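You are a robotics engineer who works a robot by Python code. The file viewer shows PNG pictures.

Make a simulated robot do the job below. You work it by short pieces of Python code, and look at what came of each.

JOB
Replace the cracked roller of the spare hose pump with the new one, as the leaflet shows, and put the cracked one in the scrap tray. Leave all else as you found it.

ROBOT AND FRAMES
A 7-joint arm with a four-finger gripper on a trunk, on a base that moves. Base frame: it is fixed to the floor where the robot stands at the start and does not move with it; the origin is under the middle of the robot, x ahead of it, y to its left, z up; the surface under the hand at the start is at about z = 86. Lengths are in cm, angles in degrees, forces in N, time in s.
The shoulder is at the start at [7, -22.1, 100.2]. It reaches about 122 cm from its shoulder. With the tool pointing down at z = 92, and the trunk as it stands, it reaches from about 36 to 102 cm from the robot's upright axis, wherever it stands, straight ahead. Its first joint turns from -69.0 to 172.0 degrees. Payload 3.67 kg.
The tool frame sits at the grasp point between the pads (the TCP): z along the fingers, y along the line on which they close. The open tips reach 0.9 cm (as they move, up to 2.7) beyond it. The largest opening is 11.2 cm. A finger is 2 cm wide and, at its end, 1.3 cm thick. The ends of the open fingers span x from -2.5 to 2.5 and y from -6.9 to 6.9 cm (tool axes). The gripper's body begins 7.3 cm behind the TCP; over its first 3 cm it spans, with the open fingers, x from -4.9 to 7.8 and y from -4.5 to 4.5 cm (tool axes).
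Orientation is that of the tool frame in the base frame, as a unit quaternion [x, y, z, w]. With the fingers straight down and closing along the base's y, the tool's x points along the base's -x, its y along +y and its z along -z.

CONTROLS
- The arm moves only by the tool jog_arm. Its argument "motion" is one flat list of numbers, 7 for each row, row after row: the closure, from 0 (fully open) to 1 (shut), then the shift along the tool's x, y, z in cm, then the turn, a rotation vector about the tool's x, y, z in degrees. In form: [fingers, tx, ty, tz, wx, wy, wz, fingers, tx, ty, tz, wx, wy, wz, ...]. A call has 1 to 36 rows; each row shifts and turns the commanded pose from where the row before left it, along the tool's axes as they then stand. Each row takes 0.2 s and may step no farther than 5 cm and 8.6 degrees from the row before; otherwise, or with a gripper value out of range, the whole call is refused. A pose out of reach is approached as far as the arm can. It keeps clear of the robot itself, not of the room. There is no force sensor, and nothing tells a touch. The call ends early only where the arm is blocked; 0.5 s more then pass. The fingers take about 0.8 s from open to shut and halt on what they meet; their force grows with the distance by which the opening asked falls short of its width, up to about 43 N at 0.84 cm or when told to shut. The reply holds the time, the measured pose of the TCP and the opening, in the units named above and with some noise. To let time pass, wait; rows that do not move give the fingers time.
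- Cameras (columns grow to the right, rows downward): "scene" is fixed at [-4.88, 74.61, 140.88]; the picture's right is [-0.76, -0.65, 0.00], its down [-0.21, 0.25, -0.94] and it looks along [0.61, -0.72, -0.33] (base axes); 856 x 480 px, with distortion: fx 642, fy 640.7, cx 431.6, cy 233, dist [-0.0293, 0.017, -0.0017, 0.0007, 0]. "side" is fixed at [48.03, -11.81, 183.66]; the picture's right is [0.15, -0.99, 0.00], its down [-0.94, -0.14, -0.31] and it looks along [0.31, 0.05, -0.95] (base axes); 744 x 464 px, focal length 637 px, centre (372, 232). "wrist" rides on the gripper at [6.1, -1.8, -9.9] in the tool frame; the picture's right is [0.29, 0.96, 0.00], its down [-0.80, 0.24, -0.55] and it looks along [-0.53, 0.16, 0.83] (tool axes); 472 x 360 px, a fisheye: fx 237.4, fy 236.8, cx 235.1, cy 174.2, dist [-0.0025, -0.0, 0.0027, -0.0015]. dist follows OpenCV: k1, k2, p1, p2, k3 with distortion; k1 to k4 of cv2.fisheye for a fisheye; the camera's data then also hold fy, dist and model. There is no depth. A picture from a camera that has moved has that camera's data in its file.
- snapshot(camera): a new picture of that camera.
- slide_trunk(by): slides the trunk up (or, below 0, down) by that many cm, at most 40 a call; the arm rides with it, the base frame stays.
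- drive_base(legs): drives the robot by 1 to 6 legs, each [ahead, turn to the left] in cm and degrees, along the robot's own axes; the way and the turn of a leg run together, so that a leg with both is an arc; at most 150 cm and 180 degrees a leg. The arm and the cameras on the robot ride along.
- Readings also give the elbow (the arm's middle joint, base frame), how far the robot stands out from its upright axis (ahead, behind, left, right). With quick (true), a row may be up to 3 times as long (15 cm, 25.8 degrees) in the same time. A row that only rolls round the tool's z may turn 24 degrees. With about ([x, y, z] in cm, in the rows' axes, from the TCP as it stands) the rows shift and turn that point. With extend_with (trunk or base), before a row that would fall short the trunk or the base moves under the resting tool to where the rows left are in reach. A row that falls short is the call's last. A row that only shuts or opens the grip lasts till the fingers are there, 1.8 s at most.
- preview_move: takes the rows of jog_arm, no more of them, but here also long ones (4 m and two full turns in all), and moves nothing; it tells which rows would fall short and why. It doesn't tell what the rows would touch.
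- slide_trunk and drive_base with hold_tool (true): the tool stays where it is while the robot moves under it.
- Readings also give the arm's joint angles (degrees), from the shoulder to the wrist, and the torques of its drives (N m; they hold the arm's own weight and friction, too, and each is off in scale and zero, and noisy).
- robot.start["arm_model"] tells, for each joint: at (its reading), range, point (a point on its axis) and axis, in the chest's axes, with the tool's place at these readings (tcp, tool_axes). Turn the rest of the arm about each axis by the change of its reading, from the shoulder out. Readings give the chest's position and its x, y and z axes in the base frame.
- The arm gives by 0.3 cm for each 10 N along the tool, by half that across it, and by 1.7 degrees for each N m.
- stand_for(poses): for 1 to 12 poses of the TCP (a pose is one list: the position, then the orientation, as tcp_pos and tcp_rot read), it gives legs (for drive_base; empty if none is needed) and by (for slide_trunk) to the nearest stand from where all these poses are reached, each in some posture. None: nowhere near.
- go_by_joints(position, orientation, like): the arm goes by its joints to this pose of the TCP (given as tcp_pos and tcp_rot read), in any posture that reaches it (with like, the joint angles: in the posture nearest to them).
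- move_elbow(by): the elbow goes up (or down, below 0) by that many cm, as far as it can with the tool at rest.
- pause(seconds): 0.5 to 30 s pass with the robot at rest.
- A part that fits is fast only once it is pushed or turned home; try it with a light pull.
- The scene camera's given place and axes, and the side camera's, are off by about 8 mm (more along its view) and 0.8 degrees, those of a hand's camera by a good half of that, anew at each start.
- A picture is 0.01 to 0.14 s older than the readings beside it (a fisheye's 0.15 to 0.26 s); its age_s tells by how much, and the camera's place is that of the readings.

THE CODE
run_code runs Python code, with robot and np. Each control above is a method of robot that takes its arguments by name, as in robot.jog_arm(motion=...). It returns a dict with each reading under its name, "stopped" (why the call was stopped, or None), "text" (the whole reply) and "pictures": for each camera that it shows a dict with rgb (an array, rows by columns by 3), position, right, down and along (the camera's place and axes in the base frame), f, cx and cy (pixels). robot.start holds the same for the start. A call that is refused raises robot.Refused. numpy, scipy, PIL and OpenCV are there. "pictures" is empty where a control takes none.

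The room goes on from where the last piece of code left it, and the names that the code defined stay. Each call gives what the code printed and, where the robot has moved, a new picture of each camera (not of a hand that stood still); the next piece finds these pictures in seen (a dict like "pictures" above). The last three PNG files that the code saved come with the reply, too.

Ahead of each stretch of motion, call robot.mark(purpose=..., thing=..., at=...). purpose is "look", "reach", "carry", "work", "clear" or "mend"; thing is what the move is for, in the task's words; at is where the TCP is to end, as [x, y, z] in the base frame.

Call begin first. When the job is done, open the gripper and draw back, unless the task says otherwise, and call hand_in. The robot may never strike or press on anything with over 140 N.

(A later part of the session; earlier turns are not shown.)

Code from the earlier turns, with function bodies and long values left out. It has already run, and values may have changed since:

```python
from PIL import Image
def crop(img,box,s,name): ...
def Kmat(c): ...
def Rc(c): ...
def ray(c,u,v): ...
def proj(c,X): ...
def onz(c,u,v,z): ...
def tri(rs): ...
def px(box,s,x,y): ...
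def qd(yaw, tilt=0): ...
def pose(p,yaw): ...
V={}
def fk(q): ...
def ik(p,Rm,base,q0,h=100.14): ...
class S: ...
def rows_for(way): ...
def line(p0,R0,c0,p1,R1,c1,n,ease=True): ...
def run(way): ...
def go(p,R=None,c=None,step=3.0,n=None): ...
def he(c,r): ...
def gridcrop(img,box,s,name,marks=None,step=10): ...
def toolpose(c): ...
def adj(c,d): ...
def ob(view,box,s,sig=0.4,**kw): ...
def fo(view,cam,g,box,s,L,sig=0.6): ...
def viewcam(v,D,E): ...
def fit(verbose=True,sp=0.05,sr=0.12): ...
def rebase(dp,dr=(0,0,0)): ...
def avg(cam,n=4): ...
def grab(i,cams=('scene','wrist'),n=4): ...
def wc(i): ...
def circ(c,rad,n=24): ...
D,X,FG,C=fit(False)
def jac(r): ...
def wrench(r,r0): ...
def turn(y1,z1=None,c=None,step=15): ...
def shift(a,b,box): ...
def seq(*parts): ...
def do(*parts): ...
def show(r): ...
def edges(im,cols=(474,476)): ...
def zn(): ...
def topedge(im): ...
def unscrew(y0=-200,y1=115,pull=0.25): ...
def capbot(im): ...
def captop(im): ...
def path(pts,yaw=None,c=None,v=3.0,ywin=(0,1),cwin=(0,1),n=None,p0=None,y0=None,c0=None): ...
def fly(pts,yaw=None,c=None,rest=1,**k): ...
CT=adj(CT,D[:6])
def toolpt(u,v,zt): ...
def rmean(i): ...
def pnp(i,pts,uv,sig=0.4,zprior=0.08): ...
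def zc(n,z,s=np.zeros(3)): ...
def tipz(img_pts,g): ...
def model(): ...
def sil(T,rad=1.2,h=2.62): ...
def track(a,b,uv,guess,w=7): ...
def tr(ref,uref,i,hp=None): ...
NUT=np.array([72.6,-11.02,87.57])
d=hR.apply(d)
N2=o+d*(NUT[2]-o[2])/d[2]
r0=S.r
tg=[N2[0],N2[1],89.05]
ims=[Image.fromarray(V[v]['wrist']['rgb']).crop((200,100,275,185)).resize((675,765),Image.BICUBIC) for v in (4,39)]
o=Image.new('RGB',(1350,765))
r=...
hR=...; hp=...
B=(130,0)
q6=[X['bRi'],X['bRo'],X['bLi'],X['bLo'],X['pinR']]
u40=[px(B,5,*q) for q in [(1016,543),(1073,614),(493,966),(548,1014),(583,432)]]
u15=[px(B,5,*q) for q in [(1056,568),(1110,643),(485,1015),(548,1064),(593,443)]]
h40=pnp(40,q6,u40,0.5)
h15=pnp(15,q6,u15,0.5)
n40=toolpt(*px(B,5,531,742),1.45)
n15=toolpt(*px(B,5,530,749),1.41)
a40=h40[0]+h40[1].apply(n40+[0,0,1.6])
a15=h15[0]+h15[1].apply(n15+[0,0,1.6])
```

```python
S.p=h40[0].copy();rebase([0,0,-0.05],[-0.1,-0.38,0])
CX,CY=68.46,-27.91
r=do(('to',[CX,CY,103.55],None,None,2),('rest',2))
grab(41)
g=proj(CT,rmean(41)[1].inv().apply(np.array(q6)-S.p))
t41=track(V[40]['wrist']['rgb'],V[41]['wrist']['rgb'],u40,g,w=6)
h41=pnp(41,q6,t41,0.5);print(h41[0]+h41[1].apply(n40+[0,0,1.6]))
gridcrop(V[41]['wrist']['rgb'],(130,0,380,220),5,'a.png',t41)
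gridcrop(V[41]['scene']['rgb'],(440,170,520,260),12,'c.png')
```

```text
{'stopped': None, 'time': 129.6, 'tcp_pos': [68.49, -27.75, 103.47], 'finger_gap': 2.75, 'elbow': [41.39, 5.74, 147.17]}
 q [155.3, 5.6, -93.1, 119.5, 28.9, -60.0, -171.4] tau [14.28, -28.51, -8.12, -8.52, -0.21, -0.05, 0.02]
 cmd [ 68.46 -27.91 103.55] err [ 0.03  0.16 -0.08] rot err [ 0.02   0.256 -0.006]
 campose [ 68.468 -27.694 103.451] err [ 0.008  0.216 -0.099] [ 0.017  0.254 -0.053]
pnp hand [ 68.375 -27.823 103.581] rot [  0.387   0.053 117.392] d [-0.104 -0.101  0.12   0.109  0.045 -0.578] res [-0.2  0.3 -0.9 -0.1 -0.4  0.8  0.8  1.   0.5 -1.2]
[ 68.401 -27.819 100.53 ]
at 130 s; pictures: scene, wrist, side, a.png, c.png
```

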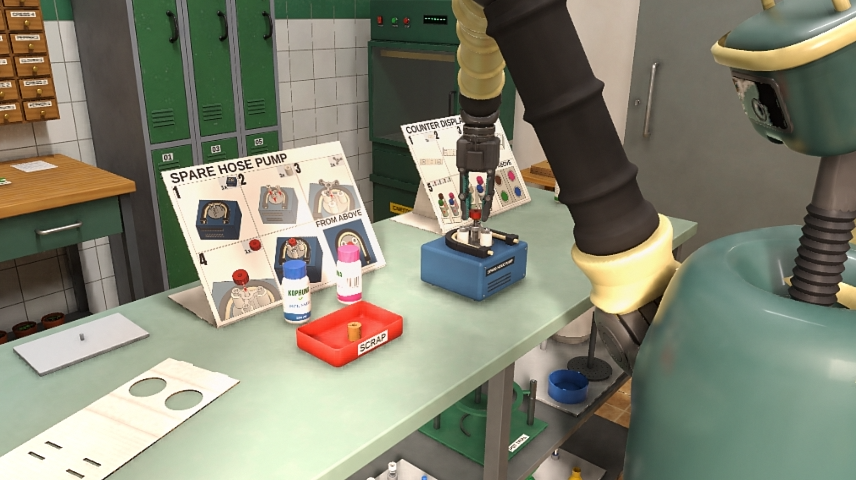

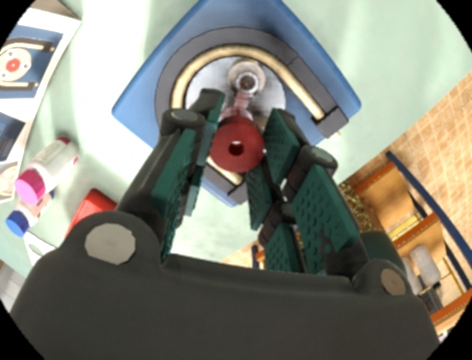

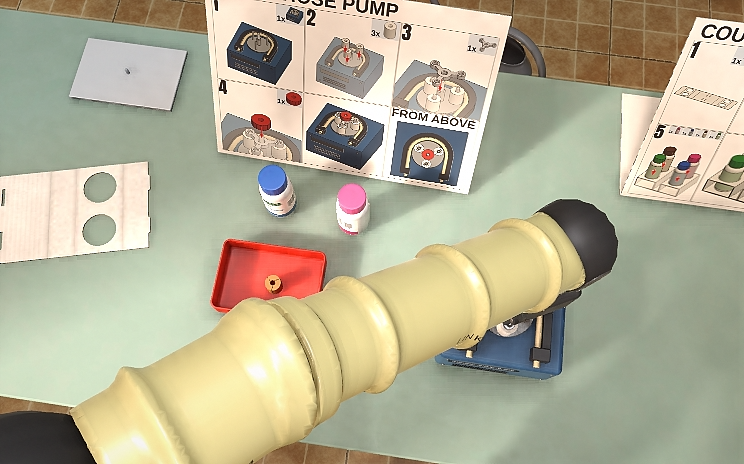

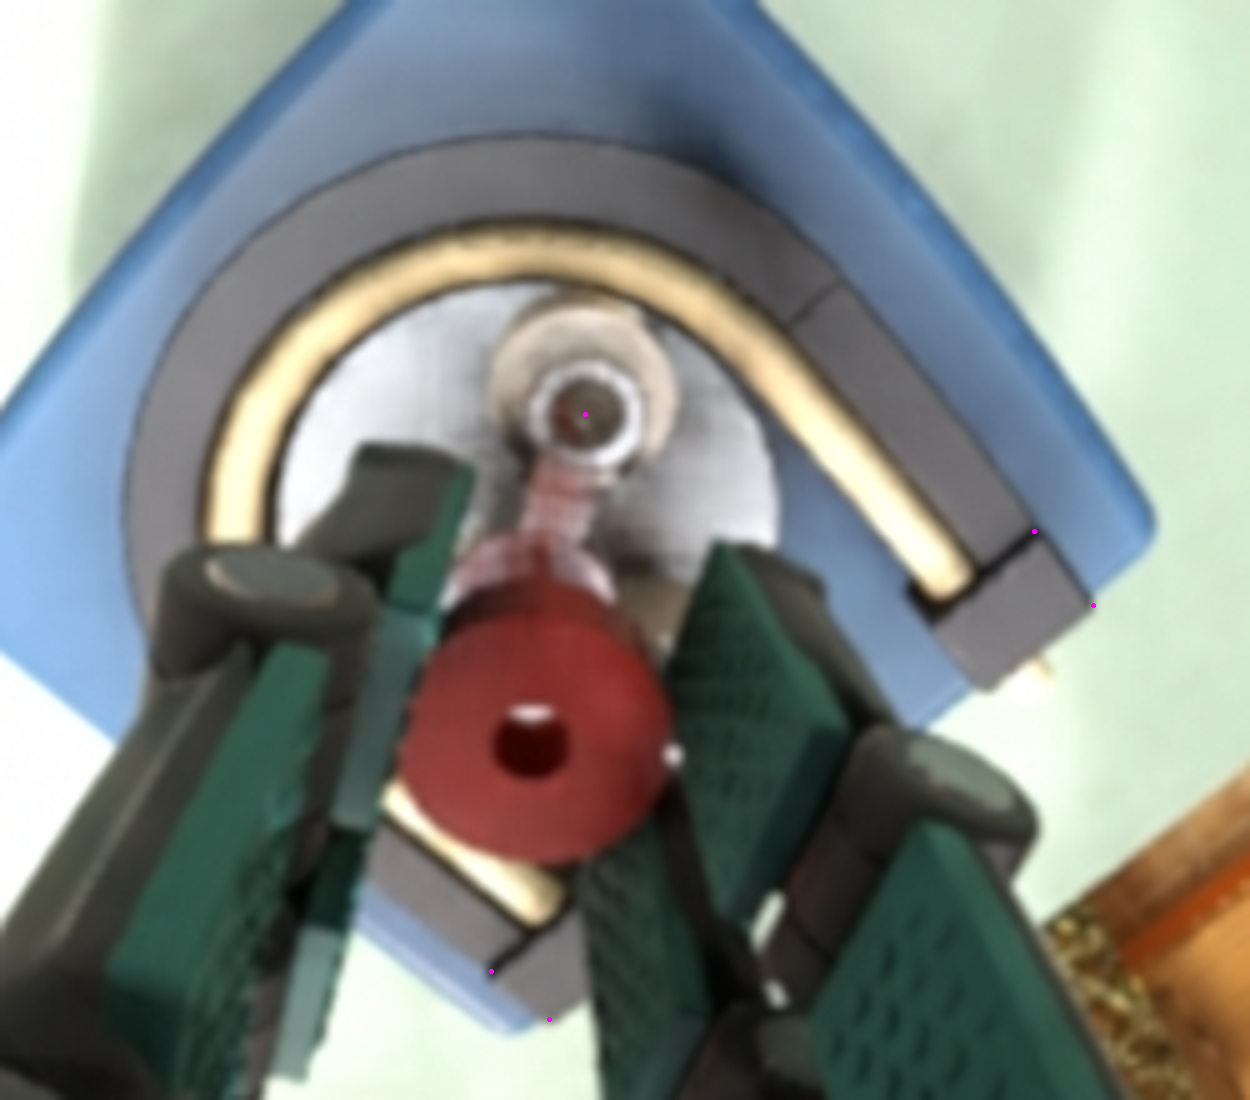

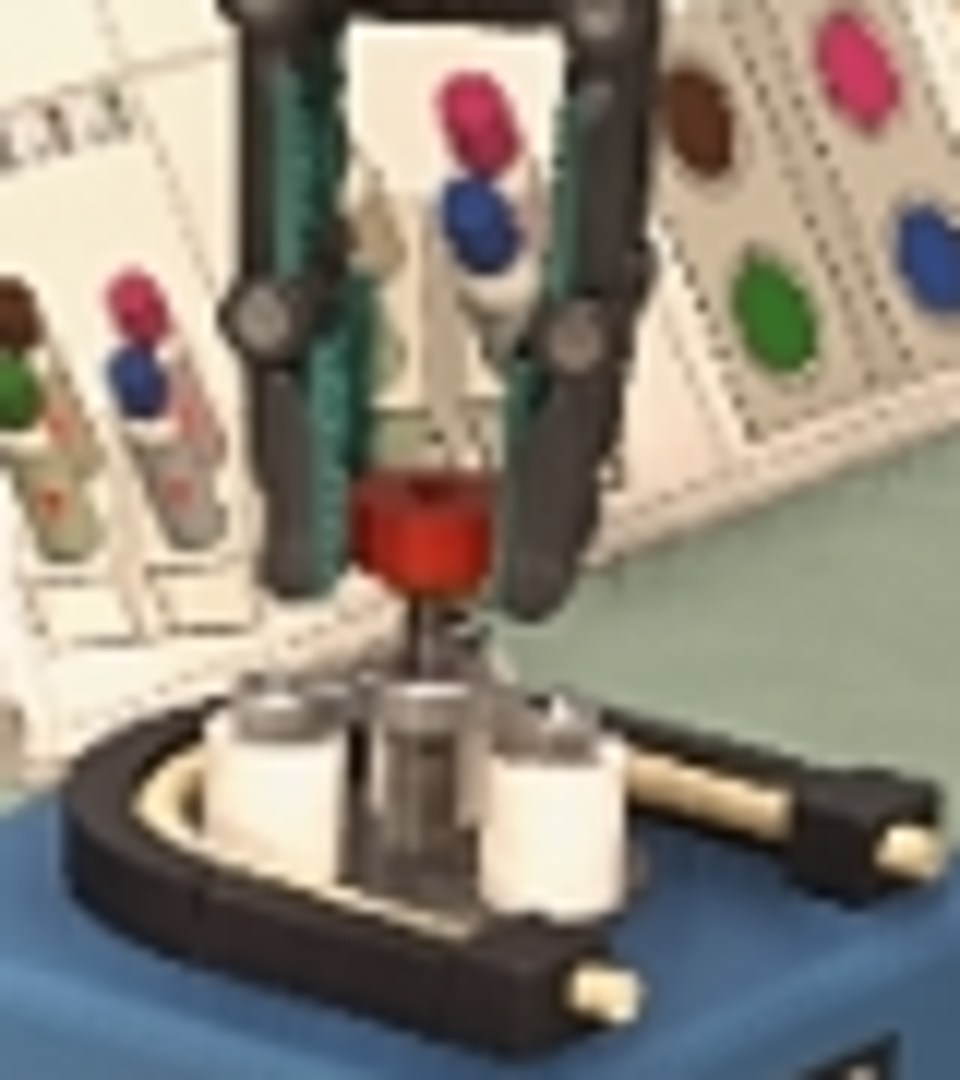

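```python
rebase([-0.07,0.07,-0.08],[0,0.18,0]);r0=S.r
robot.mark(purpose='carry',thing='red nut',at=[CX,CY,102.45])
r=do(('to',[CX,CY,103.35],None,None,1),('to',[CX,CY,102.8],None,None,2),('rest',1));F=wrench(r,r0);print(F)
if F[2]>-5:
    r=do(('to',[CX,CY,102.35],None,None,2),('rest',1));F=wrench(r,r0);print(F)
grab(42)
print(captop(V[42]['scene']['rgb']),captop(V[14]['scene']['rgb']),captop(V[15]['scene']['rgb']))
gridcrop(V[42]['scene']['rgb'],(440,170,520,260),12,'c.png')
gridcrop(V[42]['wrist']['rgb'],(170,70,310,210),8,'a.png')
```

```text
{'stopped': None, 'time': 130.4, 'tcp_pos': [68.61, -27.85, 102.76], 'finger_gap': 2.75, 'elbow': [41.75, 5.46, 146.92]}
 q [155.5, 6.1, -92.7, 119.8, 29.0, -59.0, -171.4] tau [15.1, -29.05, -7.84, -9.02, -0.05, 0.04, -0.04]
 cmd [ 68.46 -27.91 102.8 ] err [ 0.15  0.06 -0.04] rot err [ 0.02   0.256 -0.006]
[ 0.217  0.095  0.72   0.118 -0.239  0.083]
{'stopped': None, 'time': 131.2, 'tcp_pos': [68.55, -27.87, 102.31], 'finger_gap': 2.75, 'elbow': [41.71, 5.64, 147.04]}
 q [155.6, 6.2, -92.5, 120.2, 29.2, -58.3, -171.6] tau [15.23, -28.83, -4.89, -7.09, 0.21, -0.63, -0.07]
 cmd [ 68.46 -27.91 102.35] err [ 0.09  0.04 -0.04] rot err [-0.157 -0.039  0.151]
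[-0.372  5.217 -2.508 -0.18  -0.305  0.145]
 campose [ 68.506 -27.887 102.389] err [0.046 0.023 0.039] [-0.147  0.01   0.001]
223.14814814814815 223.07692307692307 221.67894736842106
at 131 s; pictures: scene, wrist, side, c.png, a.png
```

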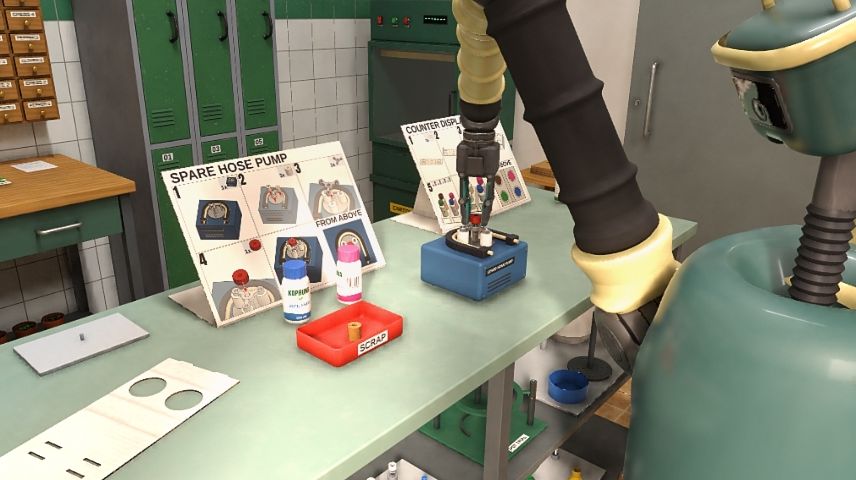

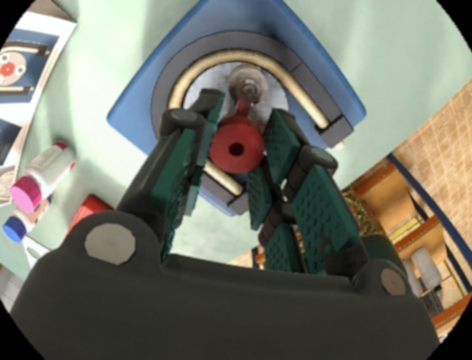

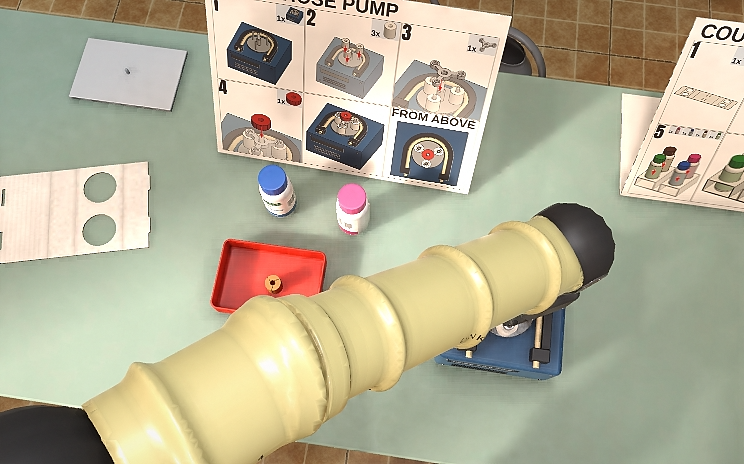

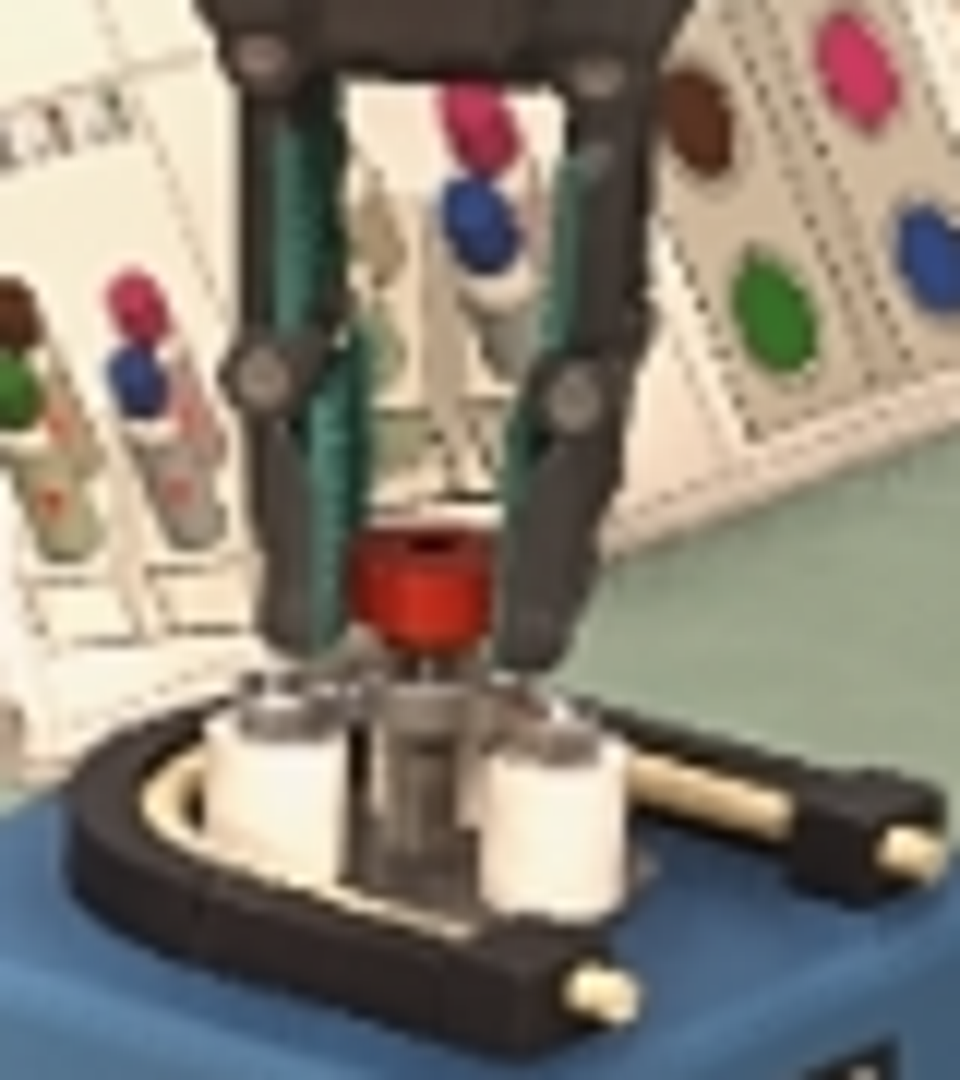

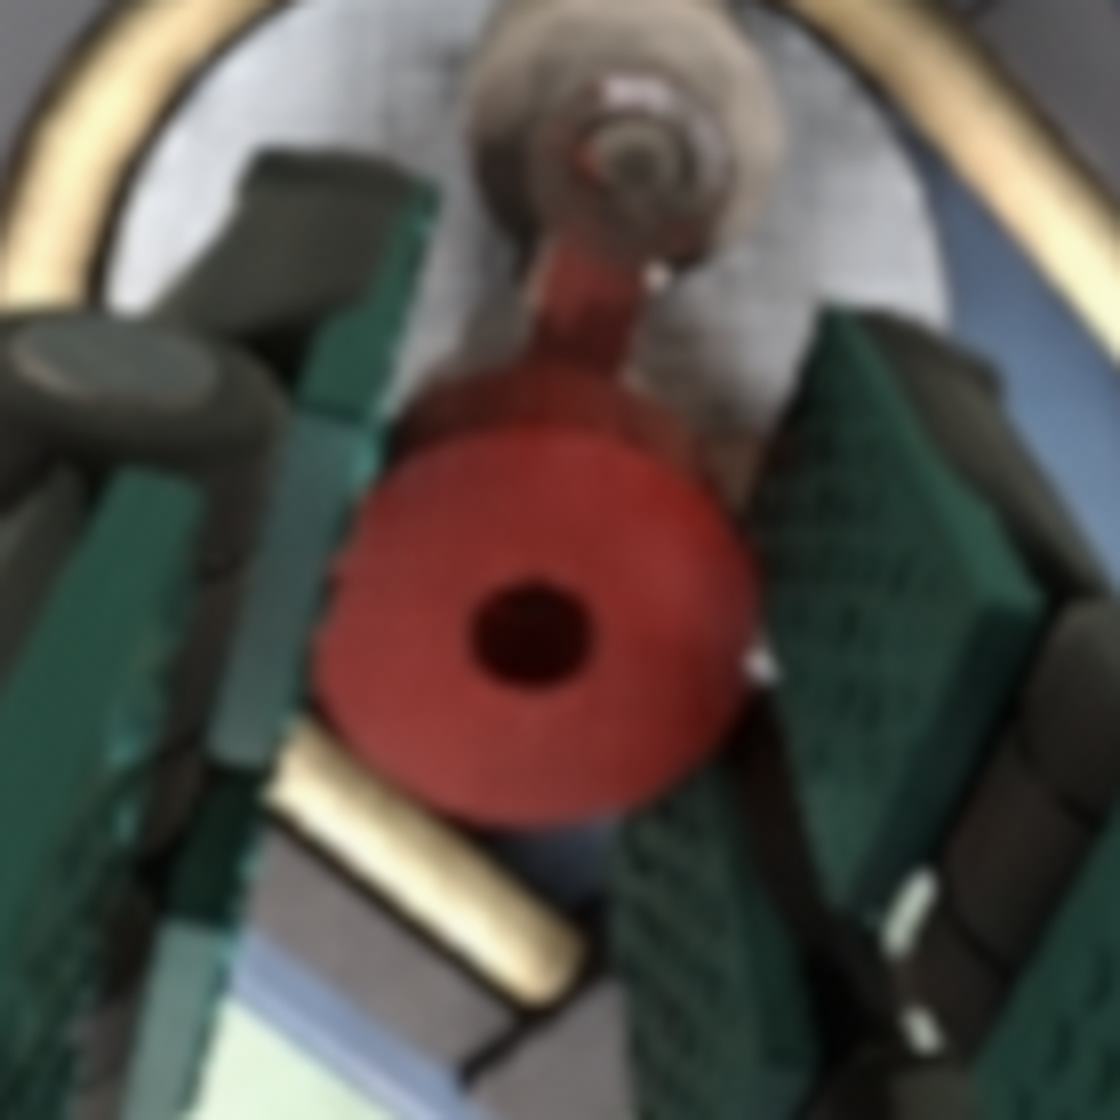

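```python
robot.mark(purpose='work',thing='red nut (screw on)',at=[CX,CY,102.15])
r=do(('to',[CX,CY,102.25],None,None,1),('turn',-197,102.17,18),('rest',2))
S.tot=315
grab(43)
print(captop(V[43]['scene']['rgb']),captop(V[10]['scene']['rgb']),wrench(r,V[10]['r']))
print('pump',shift(V[12]['scene']['rgb'],V[43]['scene']['rgb'],(495,228,528,248)))
gridcrop(V[43]['scene']['rgb'],(440,170,520,260),12,'c.png')
gridcrop(V[43]['wrist']['rgb'],(170,70,310,210),8,'a.png')
```

```text
{'stopped': None, 'time': 135.5, 'tcp_pos': [68.53, -27.85, 102.19], 'finger_gap': 2.75, 'elbow': [63.32, 19.82, 118.42]}
 q [110.5, 17.6, -114.7, 120.2, 63.9, -95.0, 109.5] tau [26.36, -15.31, -16.95, -3.56, 0.01, -0.34, -0.05]
 cmd [ 68.46 -27.91 102.17] err [0.07 0.06 0.02] rot err [-0.096  0.13  -0.135]
 campose [ 68.528 -27.878 102.305] err [0.068 0.032 0.135] [-0.036  0.135 -0.094]
218.21428571428572 225.12413793103448 [ 0.75  18.593  1.949 -3.357 -0.018  0.017]
pump [ 4.595 -1.244  0.782 28.644]
at 136 s; pictures: scene, wrist, side, c.png, a.png
```

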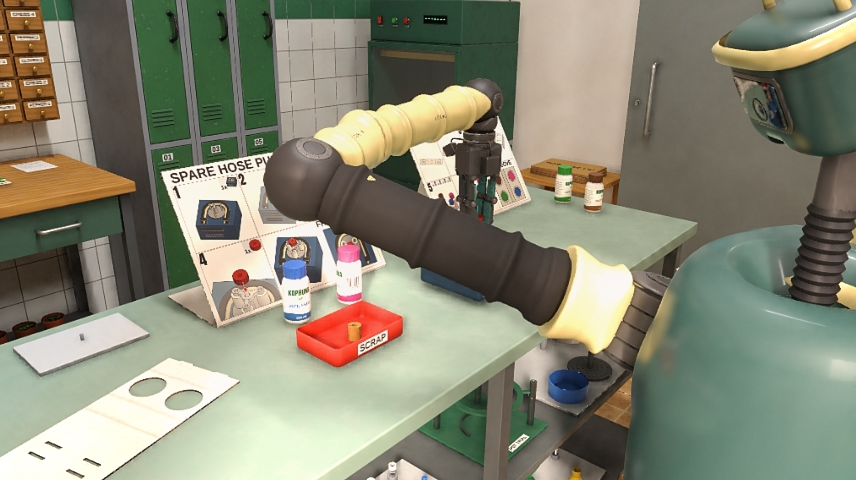

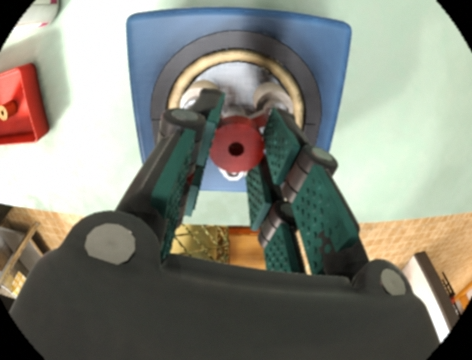

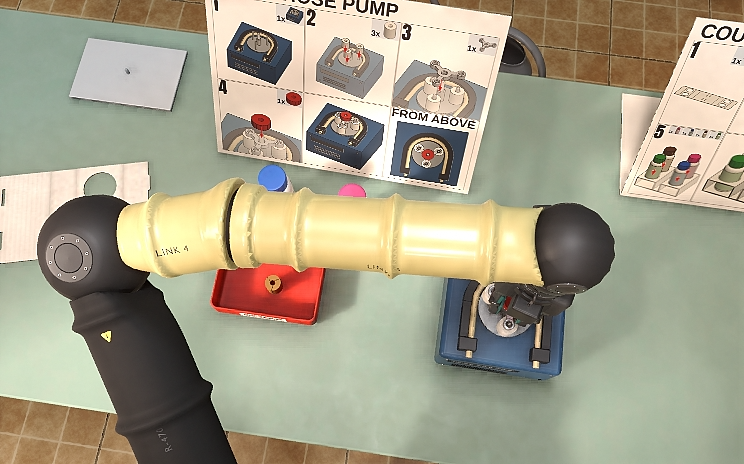

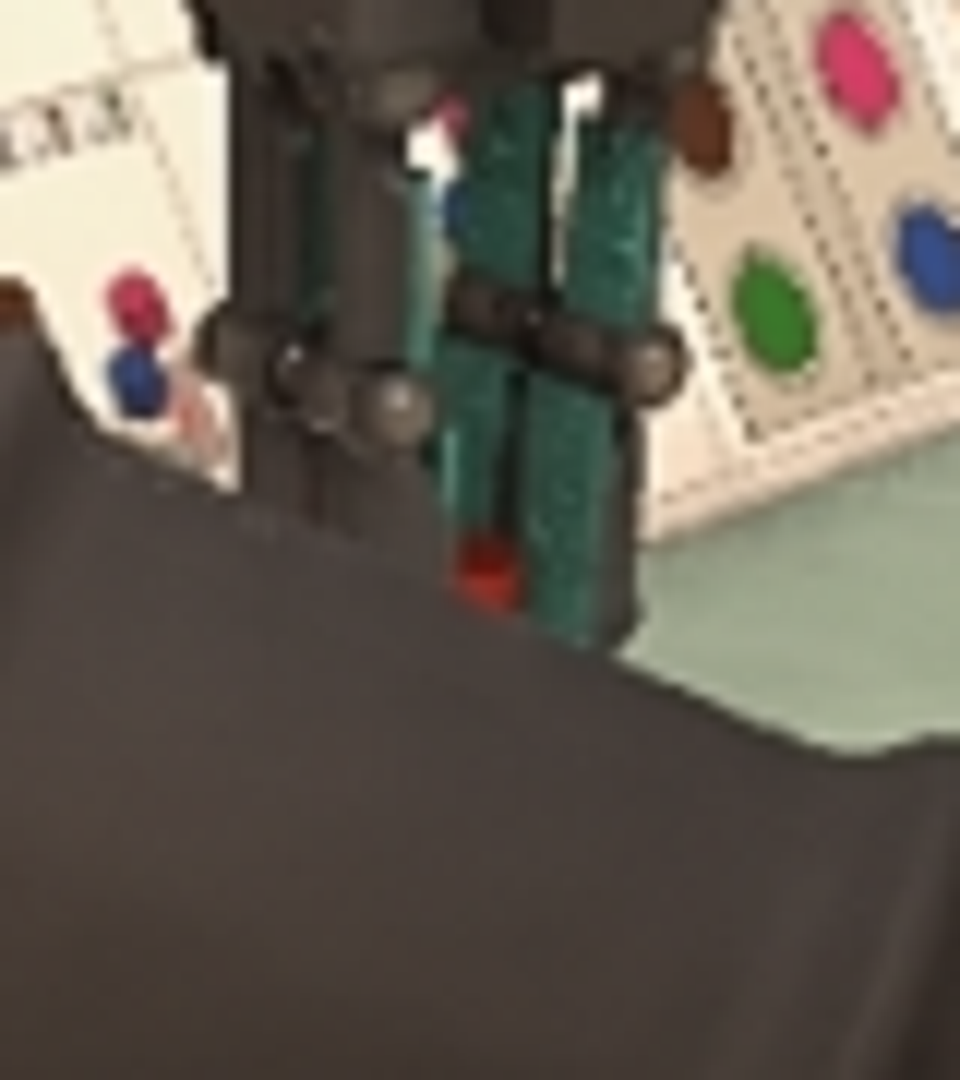

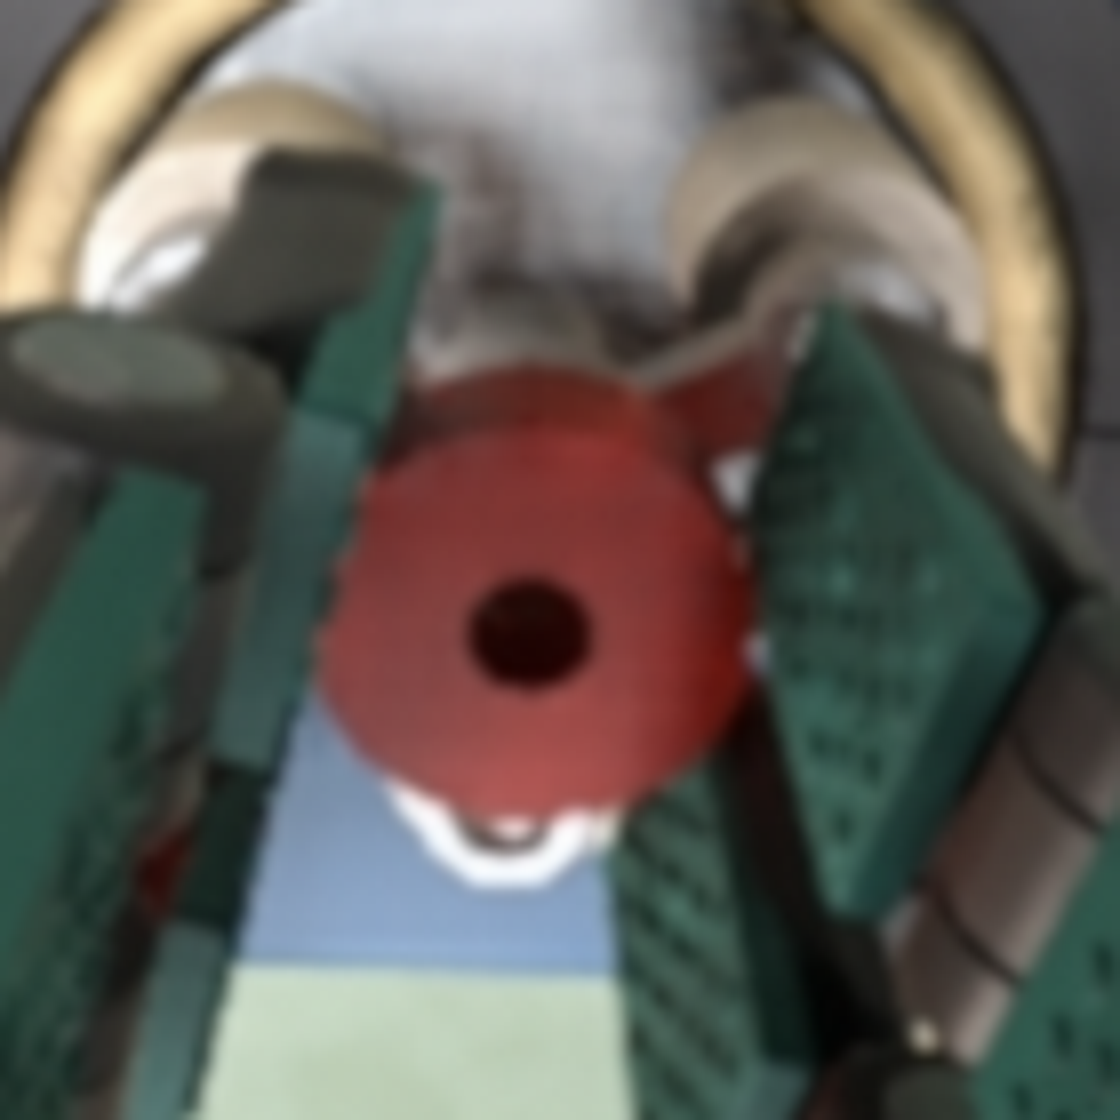

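```python
def windback(z=102.22,y=115):
    robot.mark(purpose='work',thing='red nut (wind the open hand back for the next stroke)',at=[CX,CY,z])
    return do(('to',[CX,CY,S.p[2]+0.05],None,None,1),('grip',0.65),('turn',y,z,23),('rest',1))
def screw(y1,dz,step=18,first=True):
    robot.mark(purpose='work',thing='red nut (screw on)',at=[CX,CY,S.p[2]-dz])
    S.tot+=S.yaw-y1
    return do(*([('grip',0.84)] if first else []),('turn',y1,S.p[2]-dz,step),('rest',2))
def nutrow(k):
    im=V[k]['scene']['rgb'].astype(float);g=im[211:219,474:478,1].mean(1)
    print(' view',k,'total',S.tot,'bottom row',round(captop(V[k]['scene']['rgb']),2),'top profile',g.round(0))
windback();grab(44);nutrow(44)
b=captop(V[44]['scene']['rgb'])
if 223.35<b<224.1:
    r=screw(-197,0.16);windback();grab(45);nutrow(45);k=45
else:k=44
print('pump',shift(V[12]['scene']['rgb'],V[k]['scene']['rgb'],(418,255,530,303)))
gridcrop(V[k]['scene']['rgb'],(440,170,520,260),12,'c.png')
gridcrop(V[k]['wrist']['rgb'],(170,70,310,210),8,'a.png')
```

```text
{'stopped': None, 'time': 139.5, 'tcp_pos': [68.5, -27.86, 102.24], 'finger_gap': 3.93, 'elbow': [35.73, -4.29, 150.72]}
 q [169.6, 6.6, -85.0, 120.2, 12.3, -53.1, -152.0] tau [9.76, -31.74, -2.12, -9.13, -0.06, -0.02, -0.06]
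 cmd [ 68.46 -27.91 102.22] err [0.04 0.05 0.02] rot err [0.026 0.255 0.066]
 campose [ 68.44  -27.807 102.358] err [-0.02   0.103  0.138] [0.1   0.128 0.001]
 view 44 total 315 bottom row 223.53 top profile [124. 185. 184.  84.  26.  23.  57.  53.]
{'stopped': None, 'time': 144.3, 'tcp_pos': [68.37, -27.89, 102.1], 'finger_gap': 2.77, 'elbow': [63.39, 19.84, 117.71]}
 q [109.8, 17.9, -114.9, 120.2, 64.3, -95.6, 109.1] tau [27.34, -10.82, -15.29, -3.54, 0.36, -0.06, -0.15]
 cmd [ 68.46 -27.91 102.06] err [-0.09  0.02  0.04] rot err [-0.096  0.13  -0.022]
{'stopped': None, 'time': 148.3, 'tcp_pos': [68.46, -28.02, 102.23], 'finger_gap': 3.93, 'elbow': [35.59, -4.3, 150.47]}
 q [169.9, 6.6, -84.7, 120.1, 11.6, -53.1, -151.6] tau [8.23, -31.98, -2.74, -9.11, -0.04, 0.12, -0.1]
 cmd [ 68.46 -27.91 102.22] err [ 0.   -0.11  0.01] rot err [0.123 0.193 0.321]
 campose [ 68.419 -27.955 102.492] err [-0.041 -0.045  0.272] [-0.011  0.172  0.395]
 view 45 total 627 bottom row 224.14 top profile [120. 176. 218. 116.  44.  34.  46.  47.]
pump [0.138 0.038 1.011 0.765]
at 148 s; pictures: scene, wrist, side, c.png, a.png
```

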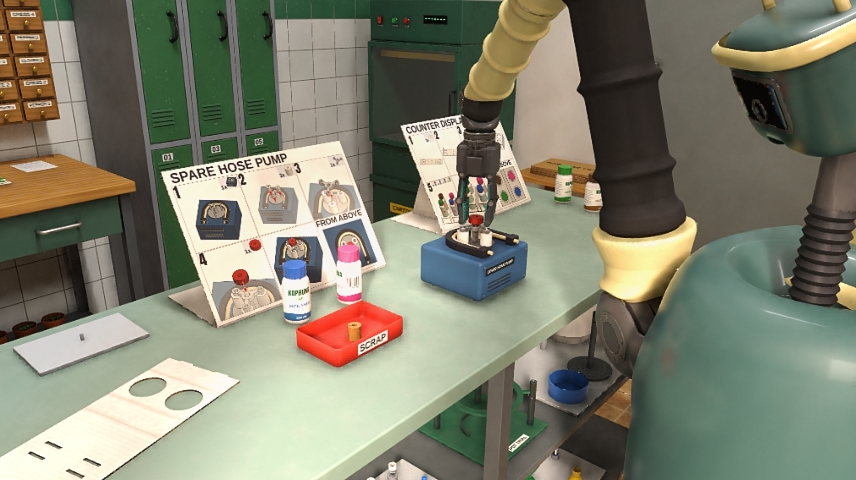

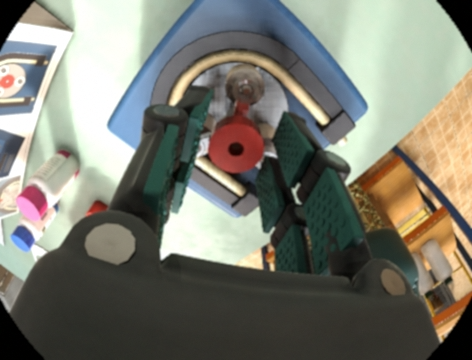

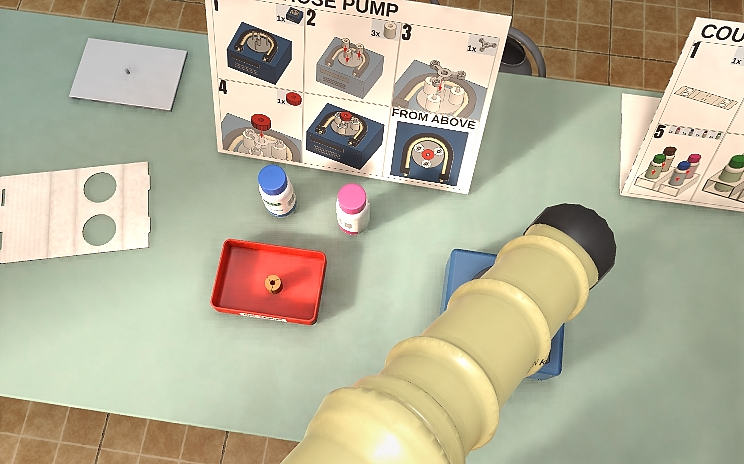

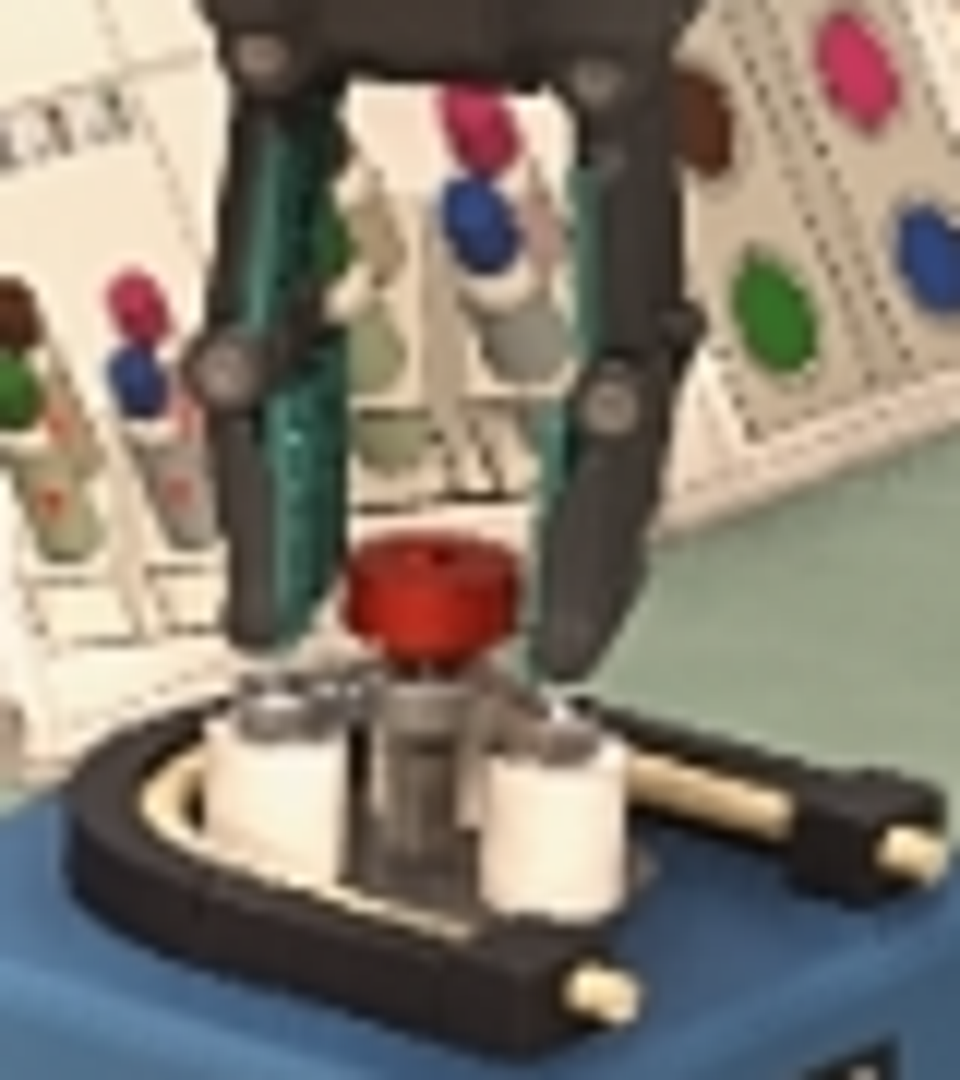

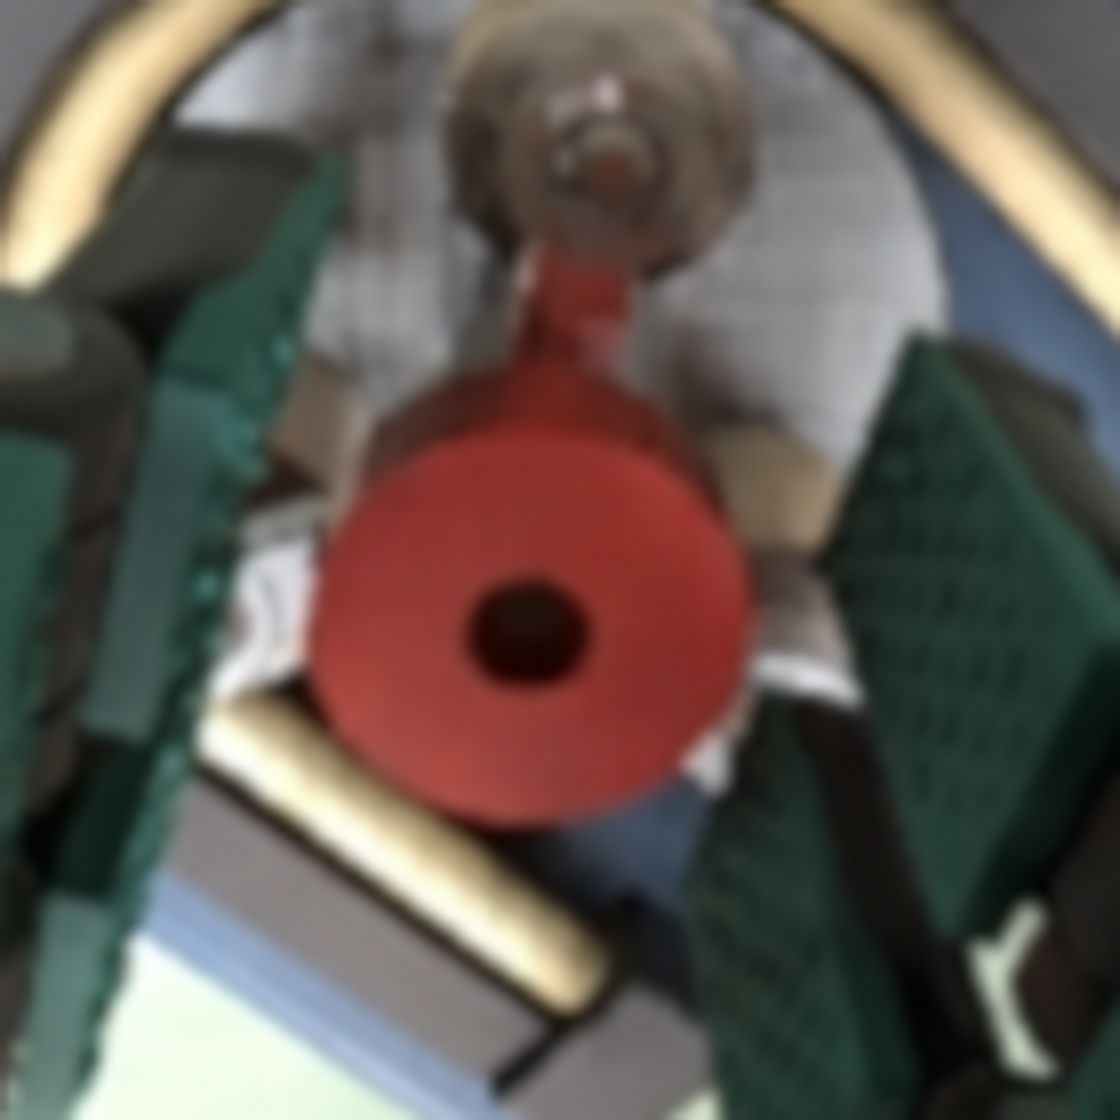

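```python
r=screw(-197,0.16);windback();grab(46);nutrow(46)
b=captop(V[46]['scene']['rgb'])
if b<224.85:
    r=screw(-185,0.15);print('tau7',r['joint torques'][6]);windback(y=100);grab(47);nutrow(47);k=47
else:k=46
print('ref V0/V9/V11',[round(captop(V[v]['scene']['rgb']),2) for v in (0,9,11)])
print('pump',shift(V[12]['scene']['rgb'],V[k]['scene']['rgb'],(418,255,530,303)))
gridcrop(V[k]['scene']['rgb'],(440,170,520,260),12,'c.png')
gridcrop(V[k]['wrist']['rgb'],(170,70,310,210),8,'a.png')
```

```text
{'stopped': None, 'time': 153.2, 'tcp_pos': [68.61, -27.86, 102.18], 'finger_gap': 2.77, 'elbow': [63.64, 19.66, 118.15]}
 q [109.6, 18.0, -114.9, 120.3, 64.5, -95.6, 108.8] tau [25.97, -12.15, -16.69, -3.24, -0.6, -0.09, -0.05]
 cmd [ 68.46 -27.91 102.06] err [0.15 0.05 0.12] rot err [0.    0.    0.091]
{'stopped': None, 'time': 157.0, 'tcp_pos': [68.54, -27.82, 102.32], 'finger_gap': 3.94, 'elbow': [35.65, -4.52, 150.39]}
 q [169.7, 6.7, -84.7, 120.1, 12.0, -53.0, -151.8] tau [9.39, -31.18, -1.68, -8.98, 0.0, -0.03, -0.02]
 cmd [ 68.46 -27.91 102.22] err [0.08 0.09 0.1 ] rot err [-0.132  0.22   0.321]
 campose [ 68.716 -27.893 102.357] err [0.256 0.017 0.137] [-0.101  0.07   0.288]
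 view 46 total 939 bottom row 224.59 top profile [124. 181. 222. 190.  71.  30.  26.  52.]
{'stopped': None, 'time': 161.6, 'tcp_pos': [68.52, -27.83, 102.29], 'finger_gap': 2.77, 'elbow': [64.36, 19.65, 117.13]}
 q [108.3, 18.4, -115.3, 120.4, 65.3, -96.7, 96.2] tau [26.22, -13.41, -15.55, -3.87, 0.15, -0.27, 0.03]
 cmd [ 68.46 -27.91 102.07] err [0.06 0.08 0.22] rot err [-0.344  0.015  0.3  ]
tau7 0.03
{'stopped': None, 'time': 165.4, 'tcp_pos': [68.49, -27.86, 102.34], 'finger_gap': 3.94, 'elbow': [35.53, -3.99, 150.44]}
 q [169.6, 6.6, -84.9, 120.1, 12.3, -53.1, -137.0] tau [8.44, -31.81, -2.47, -8.93, 0.06, 0.01, -0.09]
 cmd [ 68.46 -27.91 102.22] err [0.03 0.05 0.12] rot err [0.161 0.014 0.139]
 campose [ 68.535 -27.969 102.353] err [ 0.075 -0.059  0.133] [0.07  0.114 0.104]
 view 47 total 1239 bottom row 225.13 top profile [123. 177. 216. 220.  99.  50.  10.  44.]
ref V0/V9/V11 [np.float64(225.39), np.float64(225.22), np.float64(224.46)]
pump [0.115 0.041 1.009 0.855]
at 165 s; pictures: scene, wrist, side, c.png, a.png
```

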